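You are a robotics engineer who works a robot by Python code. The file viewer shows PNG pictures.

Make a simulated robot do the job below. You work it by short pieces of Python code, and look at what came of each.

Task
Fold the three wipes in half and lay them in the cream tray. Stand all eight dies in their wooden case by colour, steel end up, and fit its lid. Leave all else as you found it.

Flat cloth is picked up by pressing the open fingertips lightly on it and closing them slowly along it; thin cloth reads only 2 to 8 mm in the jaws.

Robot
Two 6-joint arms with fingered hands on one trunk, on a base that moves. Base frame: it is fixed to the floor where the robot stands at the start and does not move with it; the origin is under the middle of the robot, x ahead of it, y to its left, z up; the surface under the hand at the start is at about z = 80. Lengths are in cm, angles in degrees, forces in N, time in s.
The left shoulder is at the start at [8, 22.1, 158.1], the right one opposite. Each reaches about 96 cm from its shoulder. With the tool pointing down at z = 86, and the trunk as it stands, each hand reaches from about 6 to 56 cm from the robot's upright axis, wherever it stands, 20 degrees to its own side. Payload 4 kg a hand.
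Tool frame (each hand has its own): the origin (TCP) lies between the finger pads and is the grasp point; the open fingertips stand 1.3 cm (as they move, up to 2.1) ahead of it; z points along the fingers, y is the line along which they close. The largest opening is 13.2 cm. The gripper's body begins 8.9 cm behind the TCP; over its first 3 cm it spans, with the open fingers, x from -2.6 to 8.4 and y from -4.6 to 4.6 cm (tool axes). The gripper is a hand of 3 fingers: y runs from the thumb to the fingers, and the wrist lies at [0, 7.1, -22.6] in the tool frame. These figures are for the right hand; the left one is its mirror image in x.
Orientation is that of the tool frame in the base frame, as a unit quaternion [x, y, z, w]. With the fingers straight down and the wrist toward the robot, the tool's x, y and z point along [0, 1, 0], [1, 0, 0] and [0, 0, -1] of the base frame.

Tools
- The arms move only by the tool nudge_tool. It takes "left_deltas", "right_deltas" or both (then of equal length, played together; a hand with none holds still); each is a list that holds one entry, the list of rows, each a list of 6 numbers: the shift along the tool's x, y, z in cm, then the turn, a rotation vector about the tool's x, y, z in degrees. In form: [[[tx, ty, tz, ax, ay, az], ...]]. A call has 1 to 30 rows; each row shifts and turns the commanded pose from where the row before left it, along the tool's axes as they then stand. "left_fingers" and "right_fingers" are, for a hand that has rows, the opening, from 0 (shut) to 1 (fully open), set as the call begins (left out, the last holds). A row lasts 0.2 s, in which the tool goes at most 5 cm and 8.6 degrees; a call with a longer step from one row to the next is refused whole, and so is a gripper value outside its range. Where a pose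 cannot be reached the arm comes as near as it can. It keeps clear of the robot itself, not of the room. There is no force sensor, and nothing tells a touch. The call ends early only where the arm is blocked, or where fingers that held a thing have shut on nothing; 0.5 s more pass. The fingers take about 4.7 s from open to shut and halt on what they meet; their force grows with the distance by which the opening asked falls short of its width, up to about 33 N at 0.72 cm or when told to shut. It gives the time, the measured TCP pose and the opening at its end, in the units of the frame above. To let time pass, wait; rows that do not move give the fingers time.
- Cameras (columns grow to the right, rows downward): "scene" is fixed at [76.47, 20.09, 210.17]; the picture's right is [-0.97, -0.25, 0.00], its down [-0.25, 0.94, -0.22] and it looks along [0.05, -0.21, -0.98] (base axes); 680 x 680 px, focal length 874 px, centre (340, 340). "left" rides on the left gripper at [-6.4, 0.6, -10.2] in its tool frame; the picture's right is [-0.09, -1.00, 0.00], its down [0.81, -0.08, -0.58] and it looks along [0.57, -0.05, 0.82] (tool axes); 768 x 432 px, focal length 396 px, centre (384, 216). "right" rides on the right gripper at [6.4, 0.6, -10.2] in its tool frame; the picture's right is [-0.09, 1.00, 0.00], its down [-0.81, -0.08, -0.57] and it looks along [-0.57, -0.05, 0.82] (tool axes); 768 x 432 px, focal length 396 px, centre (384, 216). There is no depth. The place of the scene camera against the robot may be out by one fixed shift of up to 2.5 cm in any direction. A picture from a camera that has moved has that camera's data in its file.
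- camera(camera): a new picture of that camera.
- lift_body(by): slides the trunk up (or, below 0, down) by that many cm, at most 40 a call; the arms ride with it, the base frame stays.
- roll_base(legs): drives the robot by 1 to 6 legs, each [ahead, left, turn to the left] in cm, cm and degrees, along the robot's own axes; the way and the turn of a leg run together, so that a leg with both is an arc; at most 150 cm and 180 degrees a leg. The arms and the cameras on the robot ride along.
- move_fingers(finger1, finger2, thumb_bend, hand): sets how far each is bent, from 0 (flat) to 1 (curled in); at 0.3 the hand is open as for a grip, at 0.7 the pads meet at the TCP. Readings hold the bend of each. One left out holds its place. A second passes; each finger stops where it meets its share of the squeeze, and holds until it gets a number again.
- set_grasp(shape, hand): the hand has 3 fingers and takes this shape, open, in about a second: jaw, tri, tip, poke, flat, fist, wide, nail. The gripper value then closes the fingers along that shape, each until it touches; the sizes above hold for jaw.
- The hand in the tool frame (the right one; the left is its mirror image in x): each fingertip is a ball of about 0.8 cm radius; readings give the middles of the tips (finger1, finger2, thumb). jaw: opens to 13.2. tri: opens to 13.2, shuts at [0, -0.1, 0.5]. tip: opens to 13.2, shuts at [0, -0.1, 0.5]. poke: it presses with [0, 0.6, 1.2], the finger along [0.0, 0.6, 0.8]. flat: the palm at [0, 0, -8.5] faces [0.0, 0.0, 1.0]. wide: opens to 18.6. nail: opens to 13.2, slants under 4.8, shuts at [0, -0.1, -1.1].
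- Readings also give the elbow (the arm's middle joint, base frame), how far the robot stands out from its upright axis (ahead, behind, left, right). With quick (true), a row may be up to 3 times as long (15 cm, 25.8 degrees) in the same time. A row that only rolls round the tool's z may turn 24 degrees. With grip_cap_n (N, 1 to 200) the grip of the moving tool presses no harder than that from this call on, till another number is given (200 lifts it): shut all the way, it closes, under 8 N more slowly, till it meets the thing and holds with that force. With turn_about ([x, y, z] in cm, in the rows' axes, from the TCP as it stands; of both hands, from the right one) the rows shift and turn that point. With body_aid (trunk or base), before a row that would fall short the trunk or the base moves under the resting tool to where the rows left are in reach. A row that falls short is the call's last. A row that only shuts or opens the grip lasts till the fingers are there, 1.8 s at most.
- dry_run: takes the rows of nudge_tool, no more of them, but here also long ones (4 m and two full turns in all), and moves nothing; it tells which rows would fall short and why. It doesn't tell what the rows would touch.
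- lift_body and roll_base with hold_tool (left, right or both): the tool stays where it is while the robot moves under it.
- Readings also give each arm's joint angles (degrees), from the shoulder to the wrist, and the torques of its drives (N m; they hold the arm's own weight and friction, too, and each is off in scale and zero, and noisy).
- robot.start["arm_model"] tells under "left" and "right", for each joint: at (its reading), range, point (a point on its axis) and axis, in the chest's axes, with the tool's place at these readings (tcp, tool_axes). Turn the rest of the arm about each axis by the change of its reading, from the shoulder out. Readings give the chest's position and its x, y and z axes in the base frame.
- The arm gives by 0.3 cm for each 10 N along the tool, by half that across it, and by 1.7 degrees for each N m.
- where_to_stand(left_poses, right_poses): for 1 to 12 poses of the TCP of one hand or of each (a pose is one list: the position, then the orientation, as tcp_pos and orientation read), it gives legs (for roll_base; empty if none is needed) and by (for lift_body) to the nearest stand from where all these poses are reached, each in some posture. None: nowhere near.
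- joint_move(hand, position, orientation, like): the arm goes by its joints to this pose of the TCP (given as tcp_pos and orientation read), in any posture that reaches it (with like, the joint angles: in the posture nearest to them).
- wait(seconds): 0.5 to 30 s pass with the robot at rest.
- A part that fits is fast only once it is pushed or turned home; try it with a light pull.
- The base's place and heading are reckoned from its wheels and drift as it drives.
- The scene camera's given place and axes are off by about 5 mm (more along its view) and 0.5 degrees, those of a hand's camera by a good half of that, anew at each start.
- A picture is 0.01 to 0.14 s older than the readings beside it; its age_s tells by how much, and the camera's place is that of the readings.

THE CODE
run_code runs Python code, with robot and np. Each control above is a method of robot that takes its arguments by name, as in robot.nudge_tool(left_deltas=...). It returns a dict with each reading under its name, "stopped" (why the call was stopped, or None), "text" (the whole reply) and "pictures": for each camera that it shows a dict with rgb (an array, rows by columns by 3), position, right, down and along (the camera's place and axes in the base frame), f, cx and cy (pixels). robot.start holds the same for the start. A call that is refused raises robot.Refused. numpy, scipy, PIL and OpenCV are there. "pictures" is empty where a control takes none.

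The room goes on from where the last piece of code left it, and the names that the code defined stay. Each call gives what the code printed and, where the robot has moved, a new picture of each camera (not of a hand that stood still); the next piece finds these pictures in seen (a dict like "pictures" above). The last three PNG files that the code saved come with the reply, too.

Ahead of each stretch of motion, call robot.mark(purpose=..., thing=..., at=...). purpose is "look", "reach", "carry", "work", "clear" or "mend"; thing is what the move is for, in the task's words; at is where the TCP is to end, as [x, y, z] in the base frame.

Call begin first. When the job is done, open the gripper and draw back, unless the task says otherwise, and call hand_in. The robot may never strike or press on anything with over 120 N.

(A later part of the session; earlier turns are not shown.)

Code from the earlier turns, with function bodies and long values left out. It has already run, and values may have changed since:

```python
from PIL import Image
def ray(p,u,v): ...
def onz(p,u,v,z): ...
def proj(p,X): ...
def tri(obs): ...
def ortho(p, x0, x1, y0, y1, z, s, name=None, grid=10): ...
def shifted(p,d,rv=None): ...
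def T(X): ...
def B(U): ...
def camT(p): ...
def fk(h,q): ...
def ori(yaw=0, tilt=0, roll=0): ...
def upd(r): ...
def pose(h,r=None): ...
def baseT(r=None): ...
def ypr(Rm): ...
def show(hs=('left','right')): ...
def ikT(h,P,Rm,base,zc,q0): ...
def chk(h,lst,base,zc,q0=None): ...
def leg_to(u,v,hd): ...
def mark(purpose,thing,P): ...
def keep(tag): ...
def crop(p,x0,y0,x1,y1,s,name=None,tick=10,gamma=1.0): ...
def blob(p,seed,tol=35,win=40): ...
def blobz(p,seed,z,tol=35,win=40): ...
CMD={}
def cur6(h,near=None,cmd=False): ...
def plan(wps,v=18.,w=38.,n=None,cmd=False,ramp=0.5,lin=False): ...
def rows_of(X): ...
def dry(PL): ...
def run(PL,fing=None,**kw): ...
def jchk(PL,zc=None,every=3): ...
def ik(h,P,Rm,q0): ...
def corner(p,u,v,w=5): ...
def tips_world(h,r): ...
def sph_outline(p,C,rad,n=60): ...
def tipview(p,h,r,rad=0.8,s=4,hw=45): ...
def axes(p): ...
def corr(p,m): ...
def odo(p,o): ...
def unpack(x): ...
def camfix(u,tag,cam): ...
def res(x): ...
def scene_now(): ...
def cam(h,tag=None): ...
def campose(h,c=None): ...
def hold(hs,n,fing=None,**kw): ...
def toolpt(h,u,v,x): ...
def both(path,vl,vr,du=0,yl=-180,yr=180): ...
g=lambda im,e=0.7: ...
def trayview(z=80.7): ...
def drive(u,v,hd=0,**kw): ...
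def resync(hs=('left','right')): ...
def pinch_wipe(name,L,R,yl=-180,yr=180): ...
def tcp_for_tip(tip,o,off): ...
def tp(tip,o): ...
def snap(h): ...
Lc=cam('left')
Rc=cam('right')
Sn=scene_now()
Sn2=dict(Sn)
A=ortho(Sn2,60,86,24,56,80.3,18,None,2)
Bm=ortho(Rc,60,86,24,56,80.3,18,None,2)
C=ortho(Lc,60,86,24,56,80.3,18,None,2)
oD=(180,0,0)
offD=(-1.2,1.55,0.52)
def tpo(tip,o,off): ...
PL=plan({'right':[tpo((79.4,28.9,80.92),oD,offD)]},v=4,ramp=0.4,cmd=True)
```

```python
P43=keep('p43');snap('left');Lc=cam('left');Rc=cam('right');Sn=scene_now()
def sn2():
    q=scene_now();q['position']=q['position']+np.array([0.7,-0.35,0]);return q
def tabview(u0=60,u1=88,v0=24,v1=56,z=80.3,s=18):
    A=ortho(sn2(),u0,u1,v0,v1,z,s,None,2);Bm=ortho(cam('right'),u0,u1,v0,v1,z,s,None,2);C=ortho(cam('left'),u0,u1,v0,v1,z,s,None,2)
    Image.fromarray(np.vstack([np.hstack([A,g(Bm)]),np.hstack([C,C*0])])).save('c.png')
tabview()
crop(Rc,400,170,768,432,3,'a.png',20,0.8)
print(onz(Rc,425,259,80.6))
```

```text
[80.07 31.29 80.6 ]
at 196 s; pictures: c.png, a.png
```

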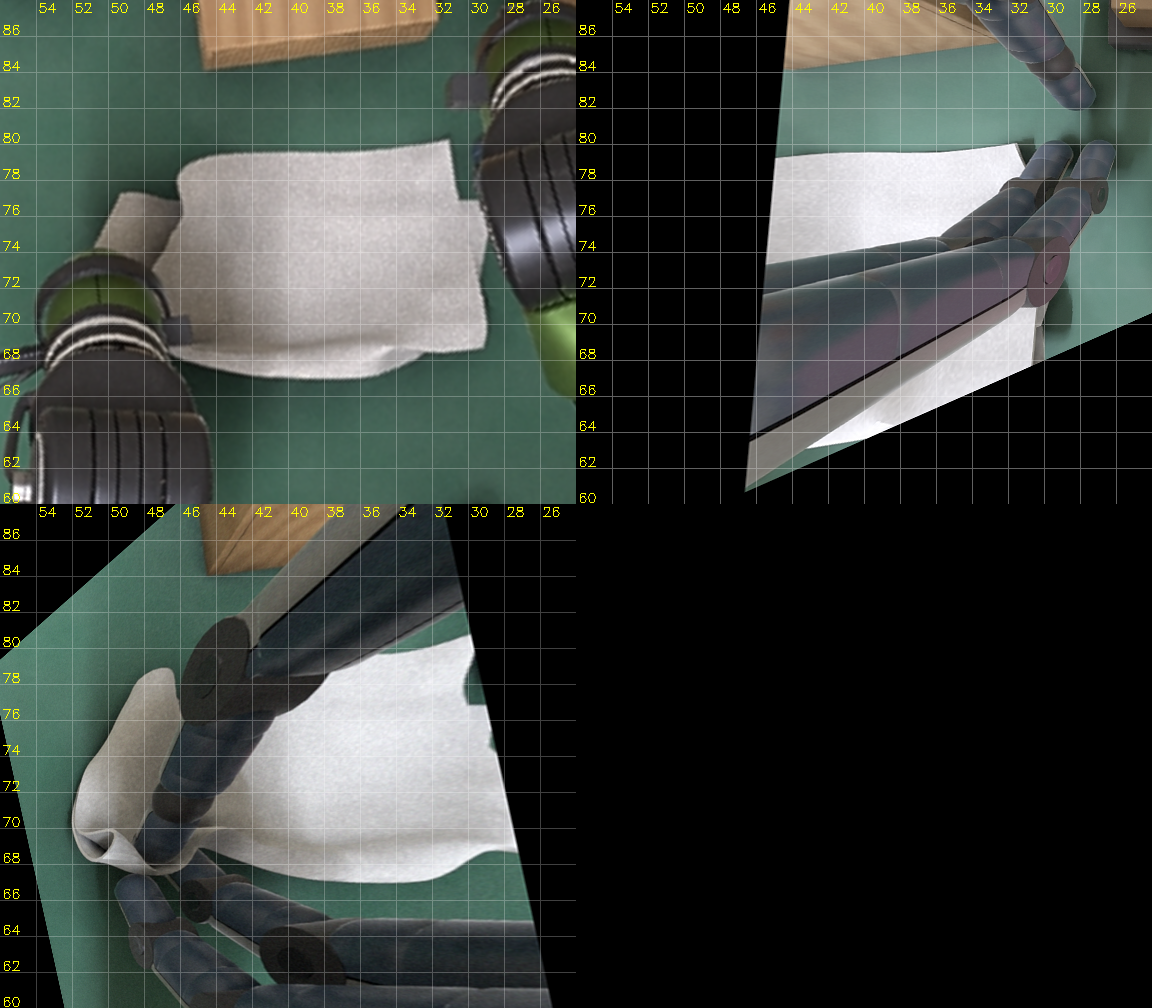

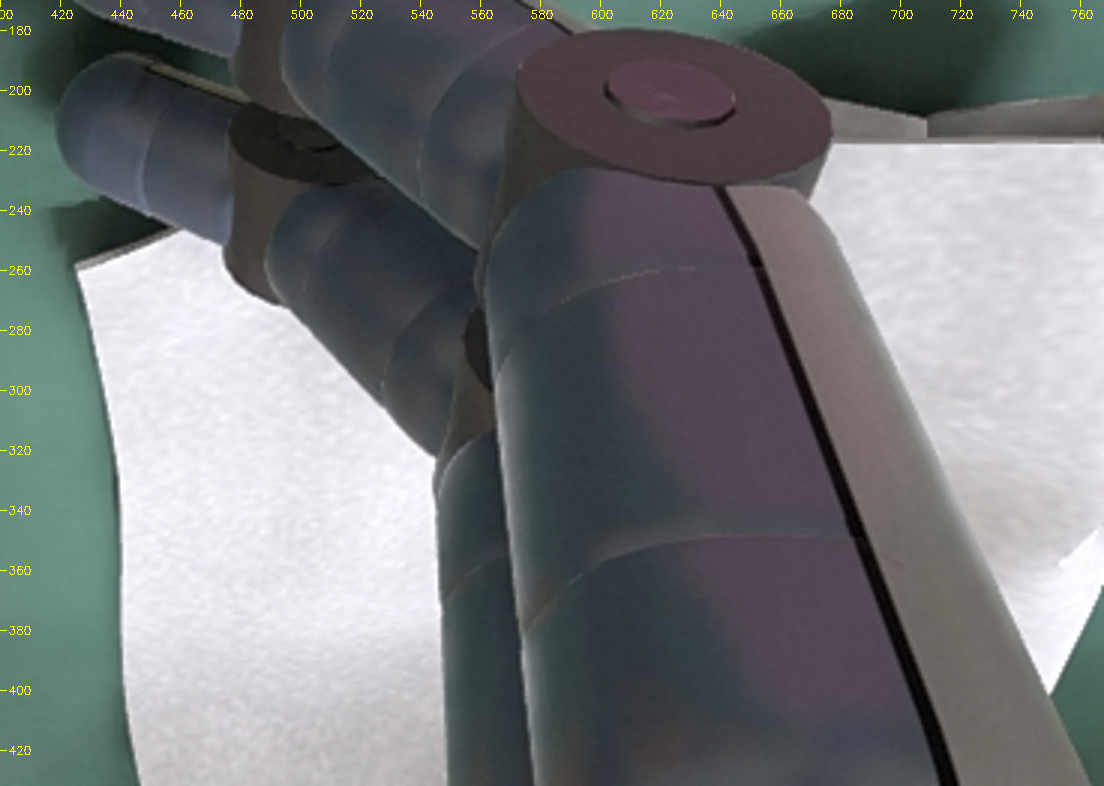

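```python
mark('mend','white wipe',(78,33.3,81.5))
PL=plan({'right':[(80.5,28.2,83.5,180,0,0),(74,32,84.3,180,0,0),(72.5,32.8,83.2,180,0,0),(72.5,32.8,81.7,180,0,0)]},v=7,ramp=0.5,cmd=True);jchk(PL);run(PL);show(['right'])
PL=plan({'right':[(78,33.2,81.52,180,0,0)]},v=3.5,ramp=0.4,cmd=True);run(PL);show(['right'])
PL=plan({'right':[(77.9,33.2,83,180,0,0),(75.5,32.5,86,180,0,0)]},v=6,ramp=0.4,cmd=True);run(PL);show(['right'])
```

```text
right max err 0.00 min [ -33.    9.    0.   99.  -21.  -87. -159.] max [ -22.   17.    0.  111.  -15.  -78. -150.] step [1. 1. 0. 2. 1. 2. 1.]
t 199.3 base [22.14 31.52  0.51] chest z 128.05 out [56.0, 29.0, 30.0, 32.0]
right [72.48 32.84 81.8 ] yaw/tilt/roll [-179.96    0.06   -0.32] w 1.46 q [-33.8, 9.7, 0.0, 108.3, -21.5, -83.6, -150.3] 
    tips [[1.2, 1.51, 0.45], [-1.2, 1.56, 0.44], [-0.01, -1.72, 0.43]] bend [0.66, 0.66, 0.66] tq [1.3, 10.4, -0.24, 5.68, -0.34, 0.55, -0.07]
t 201.7 base [22.14 31.52  0.51] chest z 128.05 out [62.0, 29.0, 30.0, 32.0]
right [77.95 33.27 81.68] yaw/tilt/roll [-179.96    0.12   -0.22] w 1.5 q [-30.4, 16.6, 0.0, 98.6, -19.7, -79.9, -152.1] 
    tips [[1.19, 1.67, 0.53], [-1.26, 1.58, 0.45], [0.06, -1.61, 0.35]] bend [0.65, 0.65, 0.65] tq [1.66, 13.08, -0.94, 5.15, -0.52, 0.67, -0.07]
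t 203.6 base [22.14 31.52  0.51] chest z 128.05 out [59.0, 29.0, 30.0, 32.0]
right [75.47 32.63 86.08] yaw/tilt/roll [-179.96    0.19   -0.13] w 1.42 q [-31.4, 15.7, 0.0, 107.8, -20.0, -88.0, -154.2] 
    tips [[1.2, 1.54, 0.5], [-1.21, 1.49, 0.5], [0.08, -1.75, 0.39]] bend [0.66, 0.66, 0.66] tq [0.43, 12.35, -0.38, 5.72, -0.39, 0.3, -0.12]
at 204 s; pictures: scene, right
```

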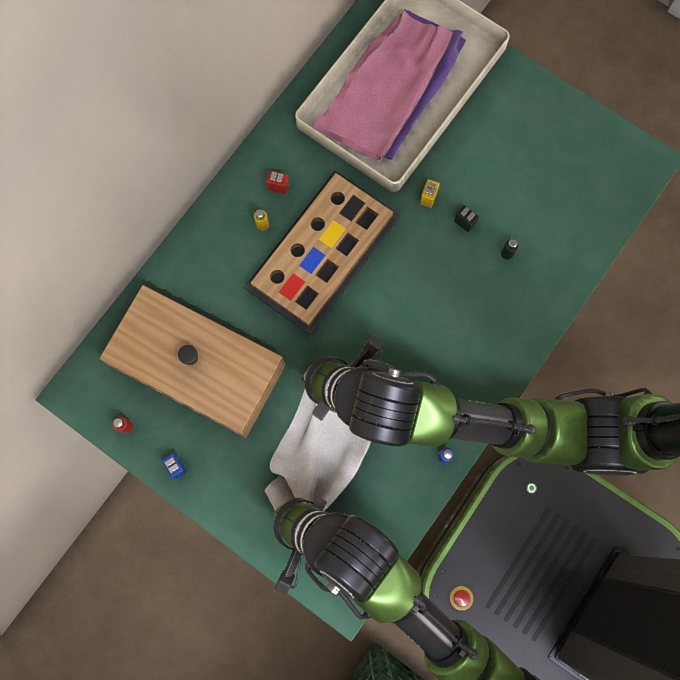

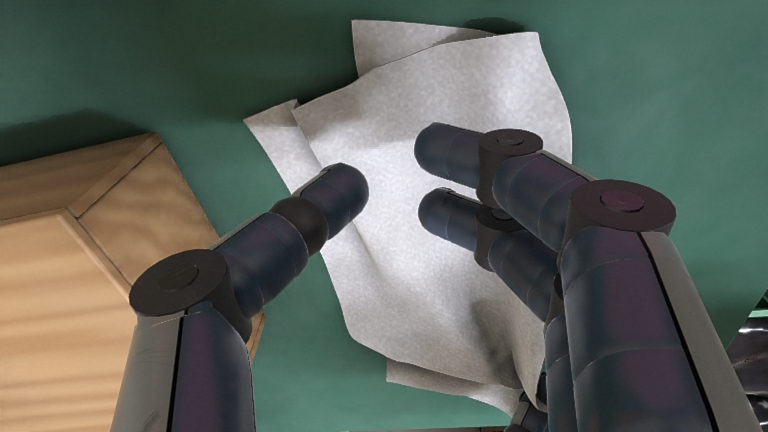

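```python
P44=keep('p44');snap('left');Lc=cam('left');Rc=cam('right')
tabview()
crop(Rc,230,0,590,200,3,'a.png',20,0.9)
for n_,uv,z in(('top corner',(243,121),80.3),('pleat',(293,109),81.3),('pleat2',(298,99),80.6),('cross',(358,78),80.5),('mid',(438,44),80.8),('foldend',(538,32),81.2),('bot corner',(352,19),80.25),('bot2',(490,31),80.3),('kink',(572,135),80.8)):print(n_,onz(Rc,*uv,z))
```

```text
top corner [81.8 31.9 80.3]
pleat [79.29 31.24 81.3 ]
pleat2 [79.18 31.08 80.6 ]
cross [76.65 30.5  80.5 ]
mid [73.51 29.46 80.8 ]
foldend [70.  29.3 81.2]
bot corner [76.62 28.41 80.25]
bot2 [71.5  29.29 80.3 ]
kink [67.91 33.59 80.8 ]
at 204 s; pictures: c.png, a.png
```

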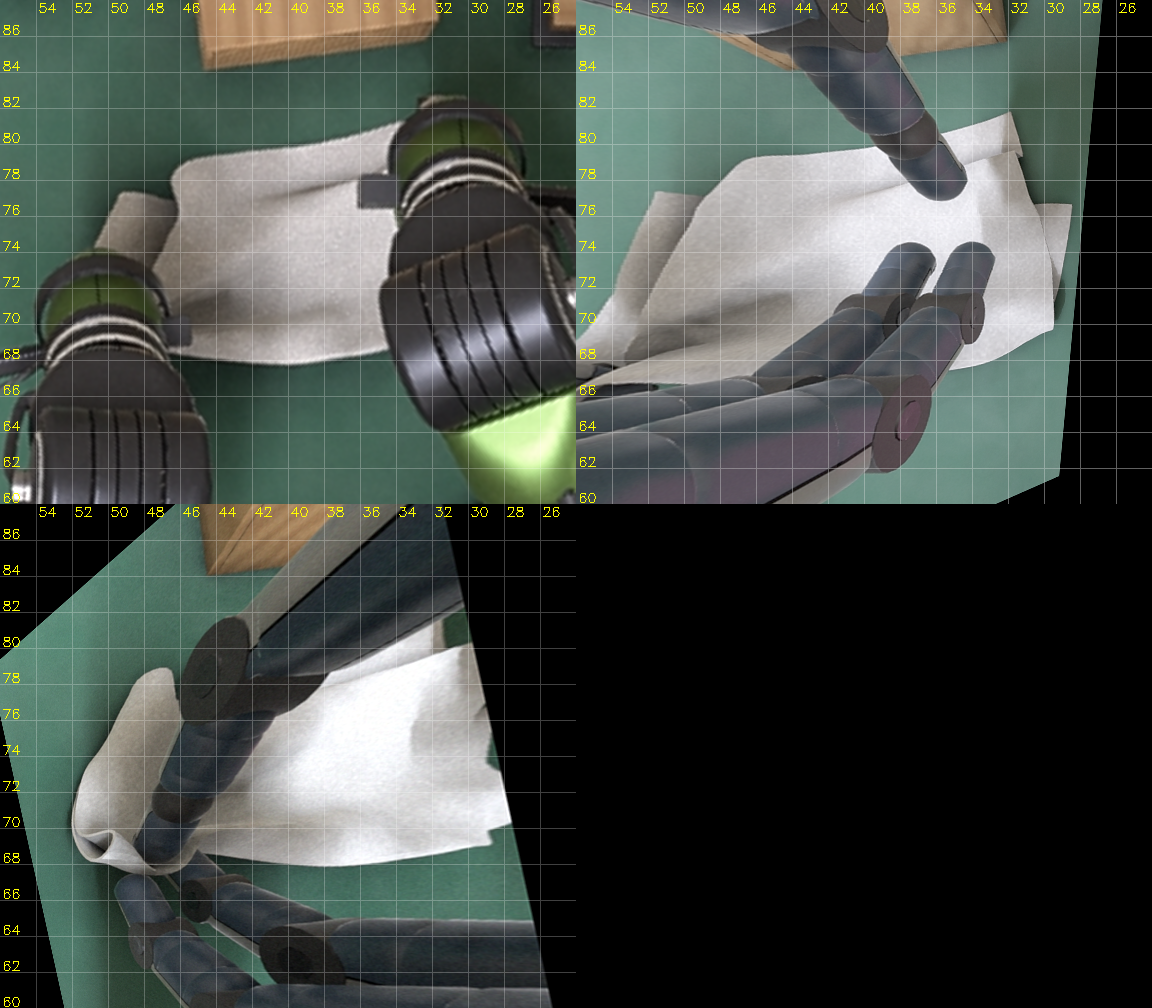

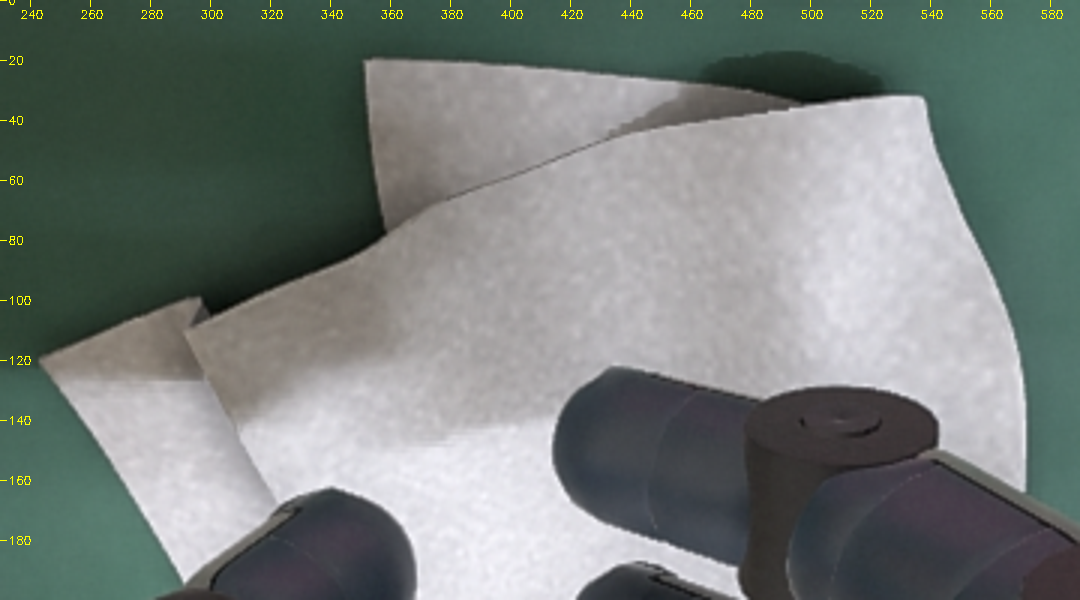

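```python
Rm_=(72.25,32.5);oR=(190,-0.5,0)
mark('mend','white wipe',(*Rm_,81.4))
PL=plan({'right':[(73.2,32.5,85,187,0,0),(*Rm_,83,*oR),(*Rm_,81.5,*oR)]},v=3.5,ramp=0.5,cmd=True);jchk(PL);run(PL,fing=0.43);show(['right'])
snap('right');Image.fromarray(seen['right']['rgb']).save('a.png')
X={'right':np.array([np.r_[Rm_,z,oR] for z in np.linspace(81.5,81.35,13)])}
run(X,fing=0.0,grip_cap_n=16);show(['right'])
```

```text
right max err 0.00 min [ -32.    8.    0.  108.  -19.  -88. -161.] max [ -31.   15.    0.  112.  -14.  -81. -154.] step [0. 1. 0. 1. 1. 1. 1.]
t 206.2 base [22.14 31.52  0.51] chest z 128.05 out [57.0, 29.0, 30.0, 32.0]
right [72.25 32.56 81.65] yaw/tilt/roll [-169.89   -0.21   -0.14] w 5.62 q [-31.9, 8.5, 0.0, 109.7, -14.2, -80.8, -160.4] 
    tips [[1.2, 3.57, 0.53], [-1.25, 3.54, 0.43], [0.04, -3.72, 0.39]] bend [0.53, 0.53, 0.53] tq [1.42, 9.19, -0.59, 5.46, -0.23, 0.37, -0.1]
t 211.6 base [22.14 31.52  0.51] chest z 128.05 out [56.0, 29.0, 30.0, 32.0]
right [72.18 32.56 81.65] yaw/tilt/roll [-169.98   -0.43   -0.28] w 0.0 q [-32.0, 8.6, 0.0, 109.5, -14.2, -81.1, -160.3] 
    tips [[1.17, 0.64, 0.57], [-1.15, 0.6, 0.62], [0.01, -1.13, 0.44]] bend [0.7, 0.71, 0.69] tq [1.23, 9.63, -0.58, 4.26, -0.21, 0.7, -0.06]
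at 212 s; pictures: scene, right, a.png
```

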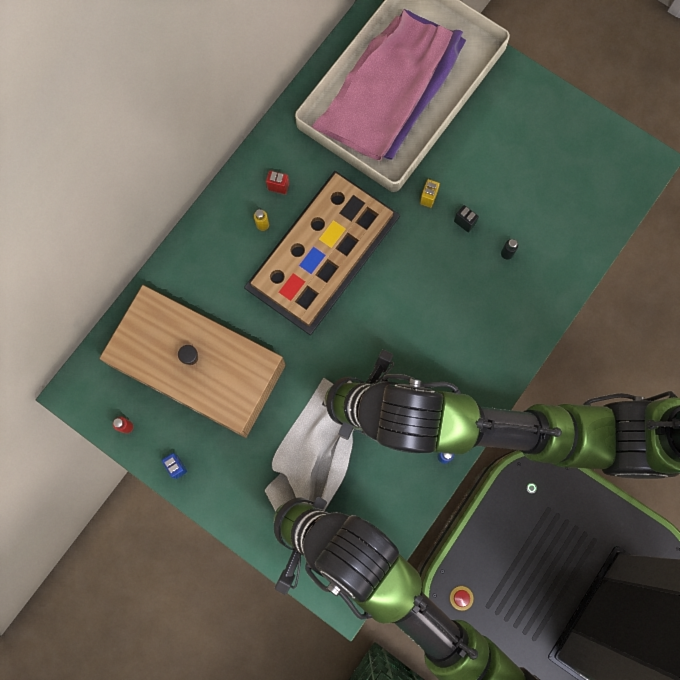

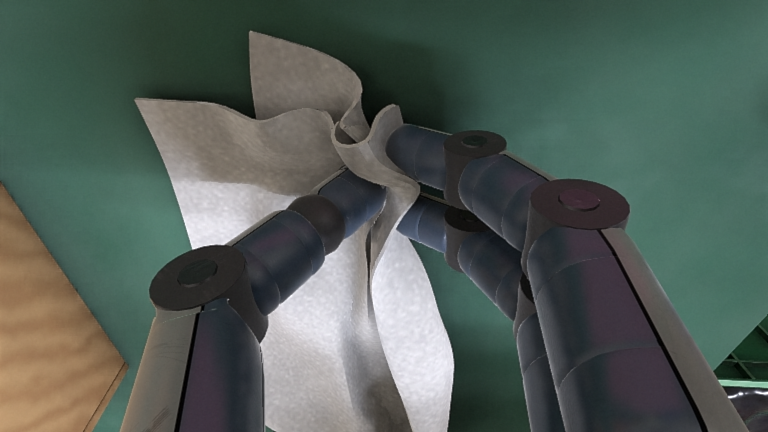

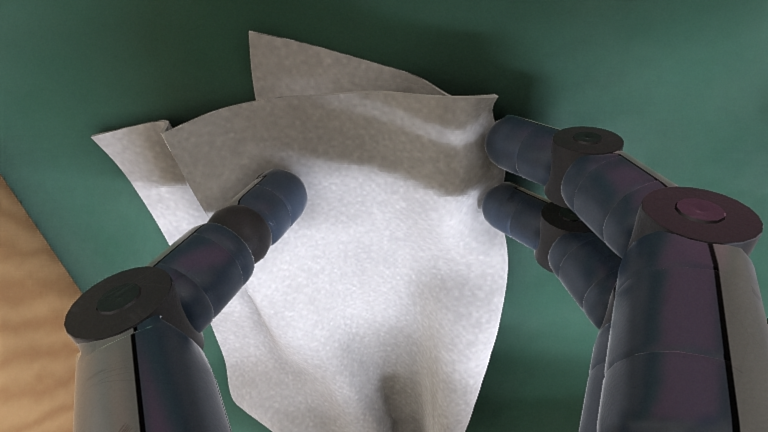

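```python
P45=keep('p45')
Lp=[(68.8,49.5,87,-172,0),(70.3,49,94,-170,3),(72.5,46,99.5,-173,8),(78,39.3,102,-177,10)]
Rp=[(71.6,32.3,87,187,0),(71.3,31.6,94,183,3),(72.7,28.5,99.5,180,8),(78,21.7,102,178,10)]
PL=plan({'left':[(*p,0) for p in Lp],'right':[(*p,0) for p in Rp]},v=8,ramp=0.7,cmd=True);jchk(PL)
d=robot.dry_run(**{h+'_deltas':[rows_of(X)] for h,X in PL.items()});print(d['text'])
if 'short' not in d['text']:
    mark('work','white wipe',(78,21.7,102));run(PL);show()
```

```text
left max err 0.00 min [ -22.   -4.    0.  125.  -19. -105. -168.] max [ -10.   25.    0.  137.  -10.  -87. -167.] step [1. 2. 0. 2. 1. 2. 0.]
right max err 0.00 min [ -33.    8.    0.  110.  -23. -104. -169.] max [ -18.   23.    0.  130.  -14.  -81. -160.] step [2. 1. 0. 2. 1. 3. 1.]
every row is in reach
left fingertips at the last pose, as now bent (base frame): [[85.4, 11.3, 101.3], [85.7, 8.7, 101.0], [86.8, 9.6, 101.6]]
right fingertips at the last pose, as now bent (base frame): [[79.8, -7.6, 101.5], [80.7, -5.4, 101.5], [81.8, -7.1, 102.0]]
t 216.4 base [22.14 31.52  0.51] chest z 128.04 out [61.0, 29.0, 31.0, 31.0]
left [ 77.92  39.22 101.97] yaw/tilt/roll [-177.1    10.25   -0.29] w 0.0 q [-22.0, 24.2, 0.0, 125.6, -18.6, -101.4, -167.0] 
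    tips [[-1.19, 1.92, 0.25], [1.16, 0.89, 0.85], [0.0, 0.02, 0.34]] bend [0.64, 0.68, 0.7] tq [1.35, 17.93, -0.12, 2.74, 0.02, 0.41, -0.07]
right [ 78.04  21.82 102.17] yaw/tilt/roll [177.93  10.11  -0.51] w 0.0 q [-19.2, 23.8, 0.0, 126.9, -16.8, -102.0, -169.5] 
    tips [[1.17, 0.64, 0.57], [-1.23, 0.48, 0.52], [0.01, -1.13, 0.44]] bend [0.71, 0.71, 0.69] tq [1.45, 13.69, -0.89, 3.53, -0.19, 0.71, -0.16]
at 216 s; pictures: scene, right, left
```

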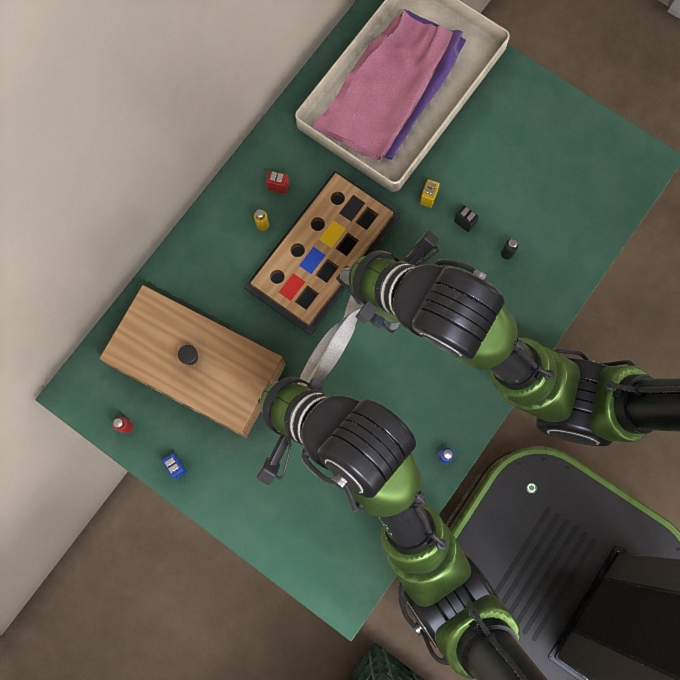

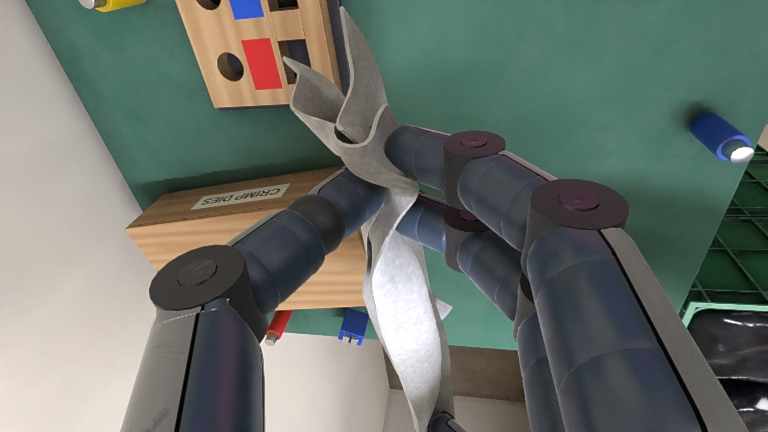

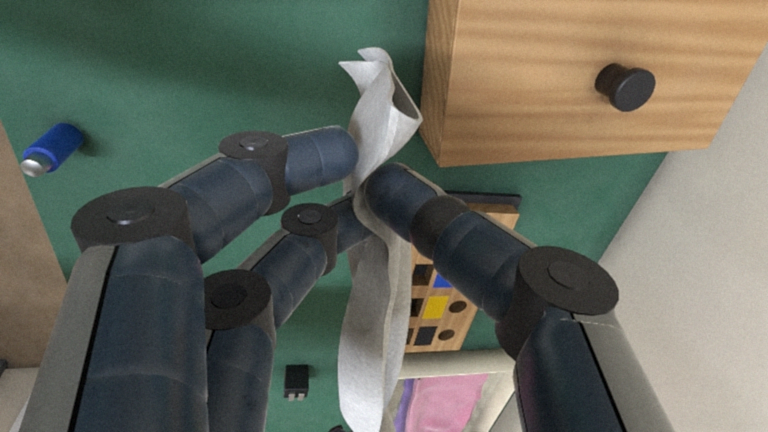

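```python
P46=keep('p46')
mark('carry','white wipe',(94.3,-7,85.5))
drive(22.1,-14.4,0.4);show()
```

```text
t 219.6 base [ 22.06 -14.39   0.51] chest z 128.05 out [61.0, 29.0, 32.0, 31.0]
left [ 77.8   -6.1  101.95] yaw/tilt/roll [-176.94   10.19   -0.37] w 0.0 q [-21.9, 24.2, 0.0, 125.6, -18.5, -101.3, -167.0] 
    tips [[-1.19, 1.92, 0.25], [1.16, 0.89, 0.85], [0.0, 0.02, 0.34]] bend [0.64, 0.68, 0.7] tq [1.05, 18.73, 0.08, 2.58, -0.09, 0.33, 0.0]
right [ 77.94 -23.54 102.21] yaw/tilt/roll [178.09  10.2   -0.56] w 0.0 q [-19.2, 23.8, 0.0, 126.9, -16.9, -102.0, -169.5] 
    tips [[1.17, 0.64, 0.57], [-1.18, 0.57, 0.51], [0.01, -1.13, 0.44]] bend [0.71, 0.71, 0.69] tq [1.64, 12.39, -1.05, 3.95, -0.3, 0.65, -0.17]
at 220 s; pictures: scene, right, left
```

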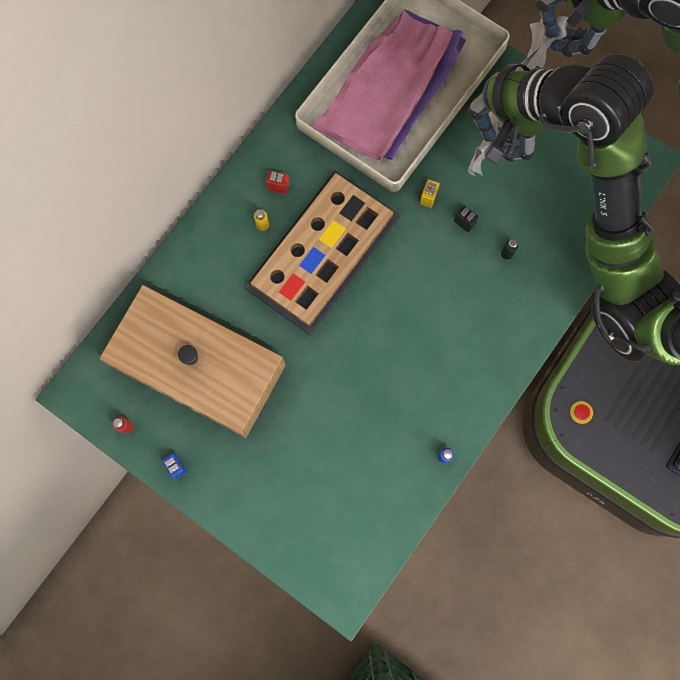

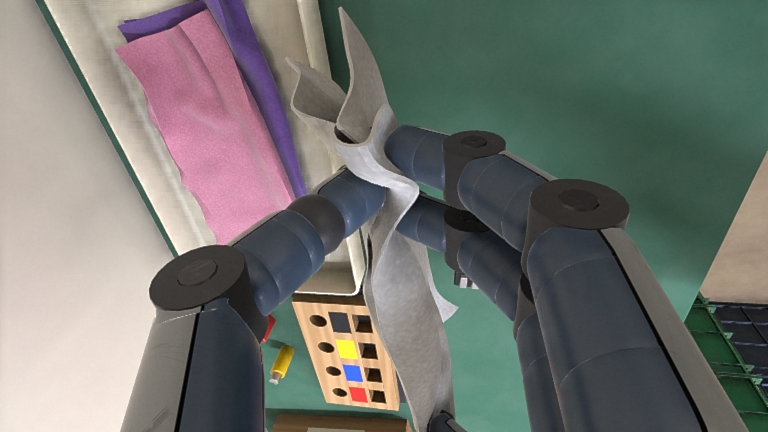

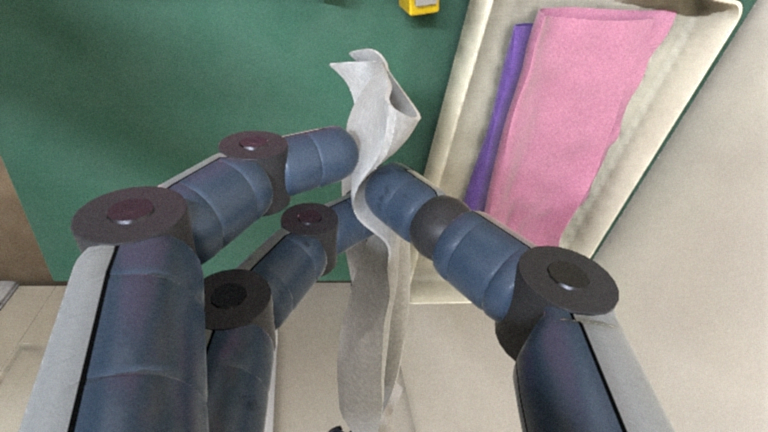

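```python
import inspect
snap('left');snap('right');snap('scene')
keep('p47')
resync();show()
for h in CMD: print(h,CMD[h][0],ypr(CMD[h][1]))
trayview()
Image.fromarray(np.vstack([seen['left']['rgb'],g(seen['right']['rgb'])])).save('b.png')
ortho(scene_now(),52,114,-36,62,80.3,10,'c.png',10)
```

```text
t 219.6 base [ 22.06 -14.39   0.51] chest z 128.05 out [61.0, 29.0, 32.0, 31.0]
left [ 77.8   -6.1  101.95] yaw/tilt/roll [-176.94   10.19   -0.37] w 0.0 q [-21.9, 24.2, 0.0, 125.6, -18.5, -101.3, -167.0] 
    tips [[-1.19, 1.92, 0.25], [1.16, 0.89, 0.85], [0.0, 0.02, 0.34]] bend [0.64, 0.68, 0.7] tq [1.05, 18.73, 0.08, 2.58, -0.09, 0.33, 0.0]
right [ 77.94 -23.54 102.21] yaw/tilt/roll [178.09  10.2   -0.56] w 0.0 q [-19.2, 23.8, 0.0, 126.9, -16.9, -102.0, -169.5] 
    tips [[1.17, 0.64, 0.57], [-1.18, 0.57, 0.51], [0.01, -1.13, 0.44]] bend [0.71, 0.71, 0.69] tq [1.64, 12.39, -1.05, 3.95, -0.3, 0.65, -0.17]
left [ 77.81  -6.13 101.97] [-176.9    10.28   -0.23]
right [ 78.   -23.64 102.12] [178.2   10.17  -0.38]
at 220 s; pictures: a.png, b.png, c.png
```

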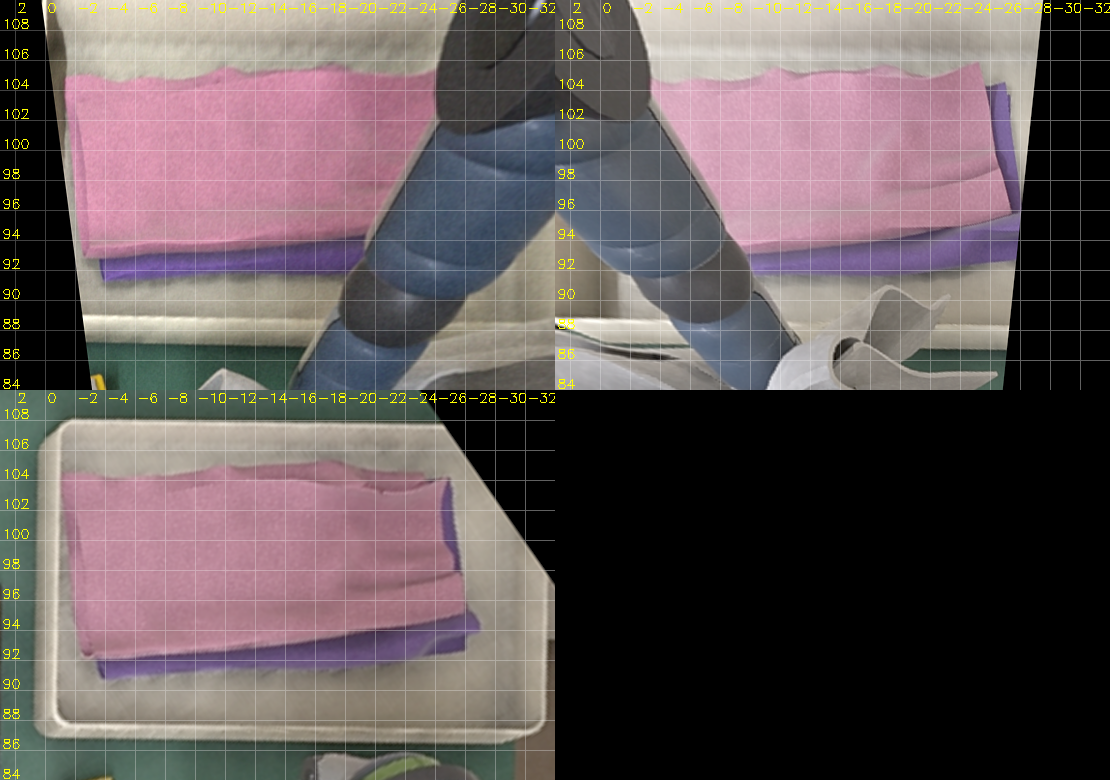

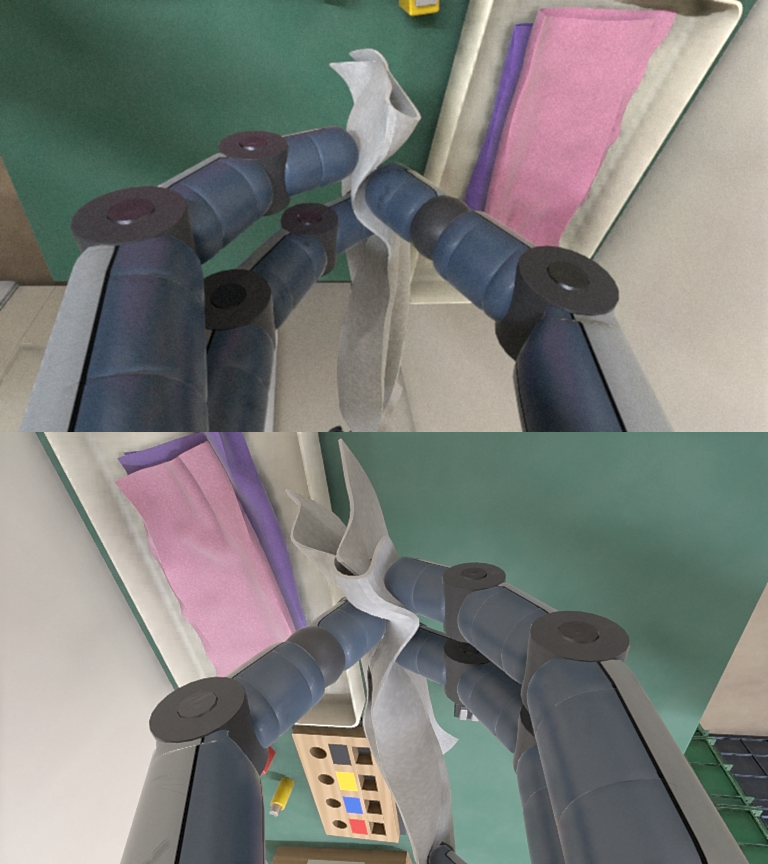

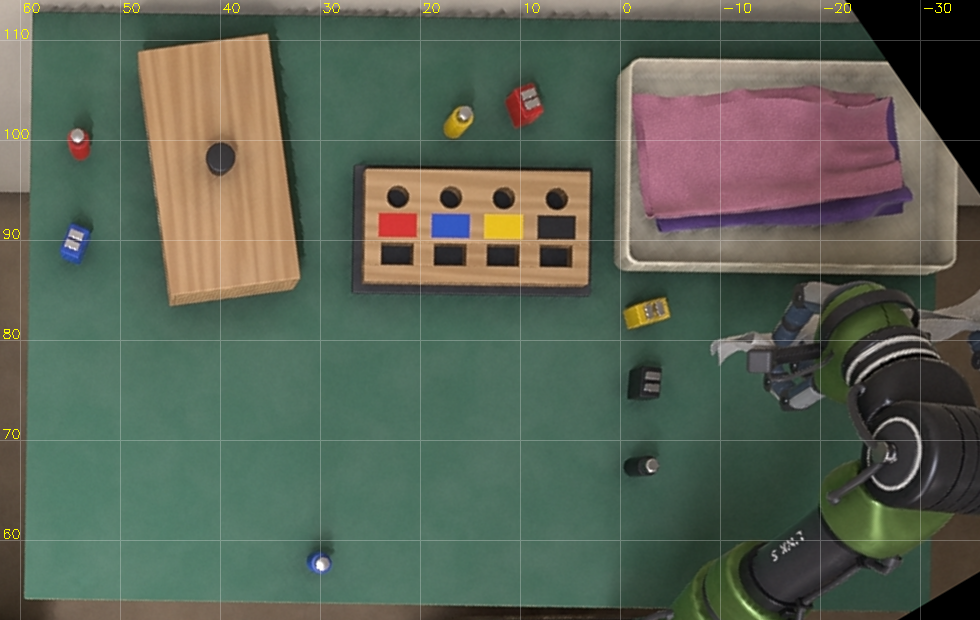

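```python
path=[(92,101.5,12),(103.6,98.5,15),(104.8,95,15),(104.3,92.5,15),(100.3,89,19),(96.3,86.5,23),(94.5,85.7,25)]
PL=plan(both(path,-6.7,-24.2,yl=-178,yr=178),v=13,w=30,cmd=True)
jchk(PL); print(len(PL['left']))
```

```text
left max err 0.00 min [ -22.   21.    0.   63.  -22. -102. -167.] max [ -14.   49.    0.  126.  -14.  -50. -156.] step [1. 6. 0. 7. 2. 5. 1.]
right max err 0.00 min [ -19.   20.    0.   66.  -19. -102. -169.] max [ -11.   47.    0.  127.  -12.  -49. -159.] step [1. 6. 0. 6. 2. 5. 1.]
21
at 220 s; pictures: none, as the robot has not moved
```

```python
mark('carry','white wipe',(94.5,-15.5,85.7))
run(PL);show()
snap('left');snap('right');snap('scene');keep('p48')
trayview(82)
Image.fromarray(np.vstack([seen['left']['rgb'],g(seen['right']['rgb'])])).save('b.png')
```

```text
t 224.3 base [ 22.06 -14.42   0.51] chest z 128.04 out [76.0, 29.0, 31.0, 31.0]
left [94.5  -6.84 85.71] yaw/tilt/roll [-177.99   24.96    0.12] w 0.0 q [-17.6, 21.6, 0.0, 89.5, -22.3, -49.5, -156.2] 
    tips [[-1.19, 1.92, 0.25], [1.16, 0.89, 0.85], [0.0, 0.02, 0.34]] bend [0.64, 0.68, 0.7] tq [1.36, 20.12, 0.07, 4.46, -0.42, 0.5, -0.02]
right [ 94.46 -24.3   85.79] yaw/tilt/roll [178.05  24.89   0.16] w 0.0 q [-13.9, 19.9, 0.0, 92.1, -18.8, -49.3, -159.7] 
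    tips [[1.17, 0.64, 0.57], [-1.17, 0.5, 0.5], [0.01, -1.13, 0.44]] bend [0.71, 0.71, 0.69] tq [0.72, 14.22, -0.48, 6.67, -0.52, 0.65, -0.12]
at 224 s; pictures: scene, right, left, a.png, b.png
```

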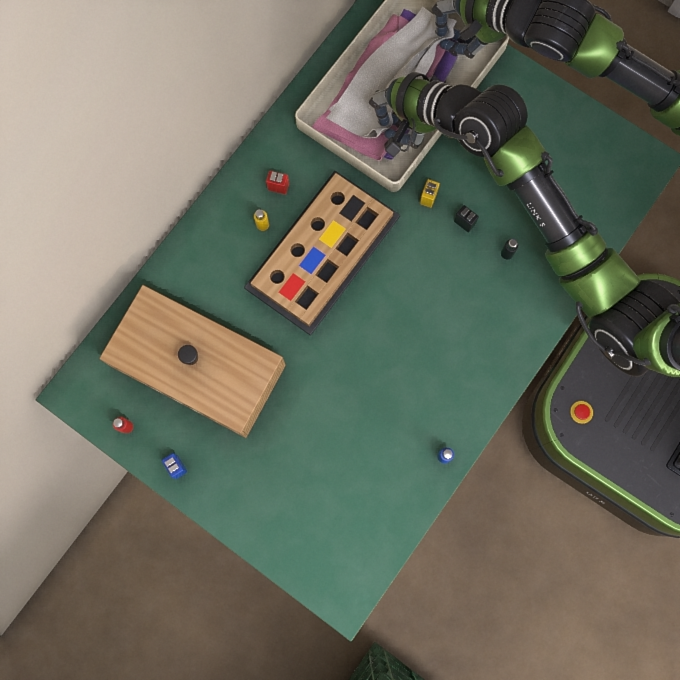

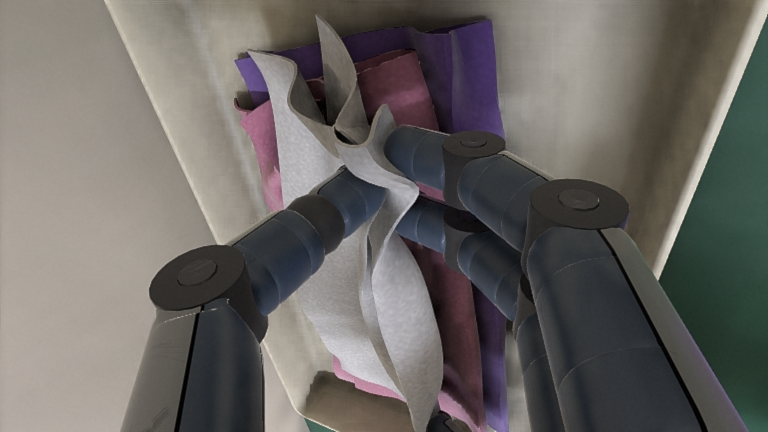

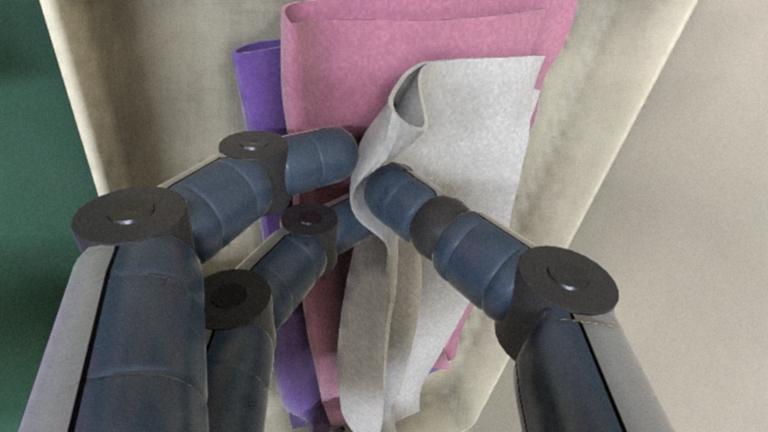

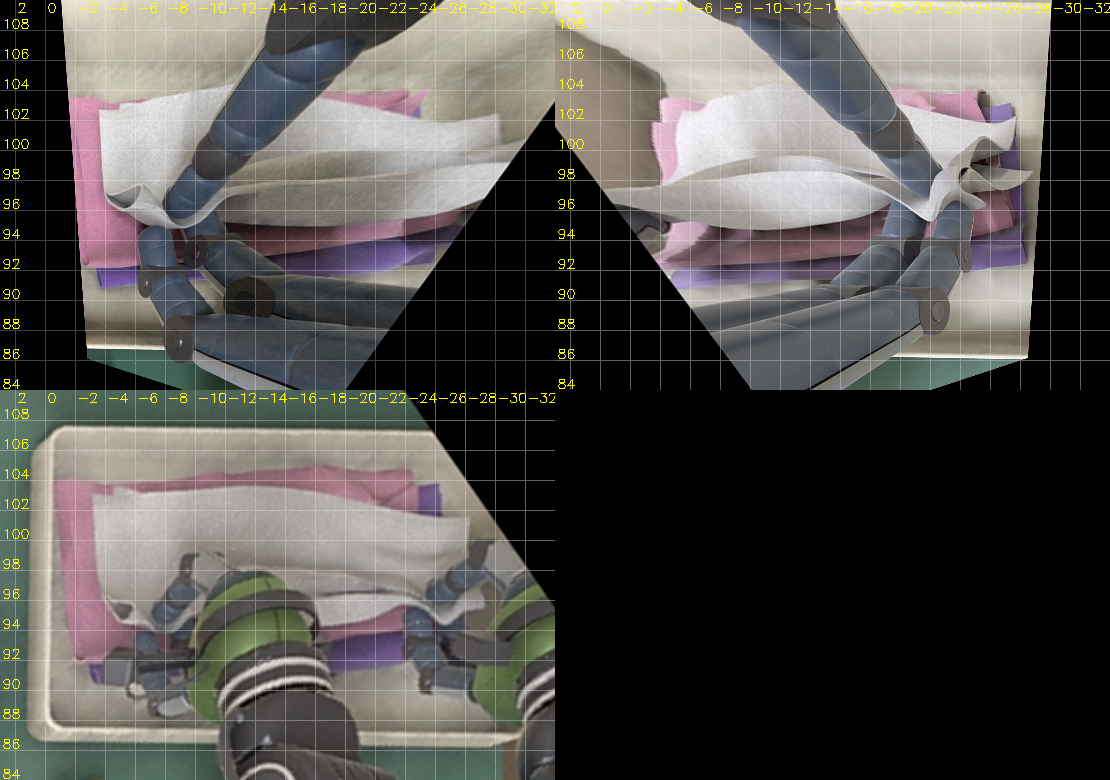

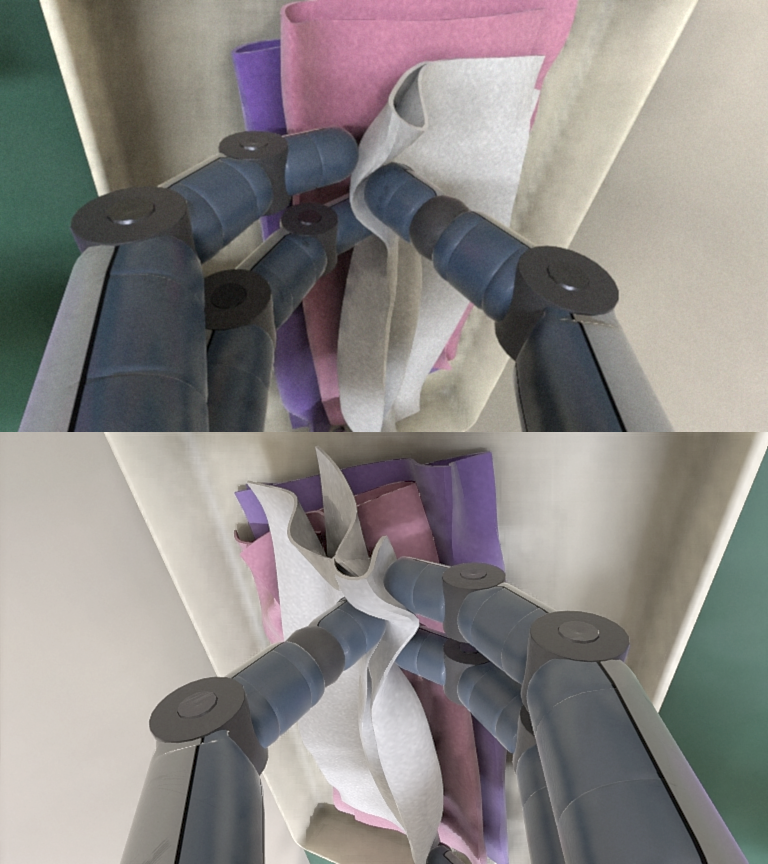

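```python
Rc=cam('right');Lc=cam('left');Sn=scene_now()
crop(Rc,210,0,510,260,4,'a.png',20,0.7)
crop(Sn,370,0,480,90,10,'b.png',10,0.7)
crop(Lc,330,300,560,432,5,'c.png',20,0.8)
```

```text
at 224 s; pictures: a.png, b.png, c.png
```

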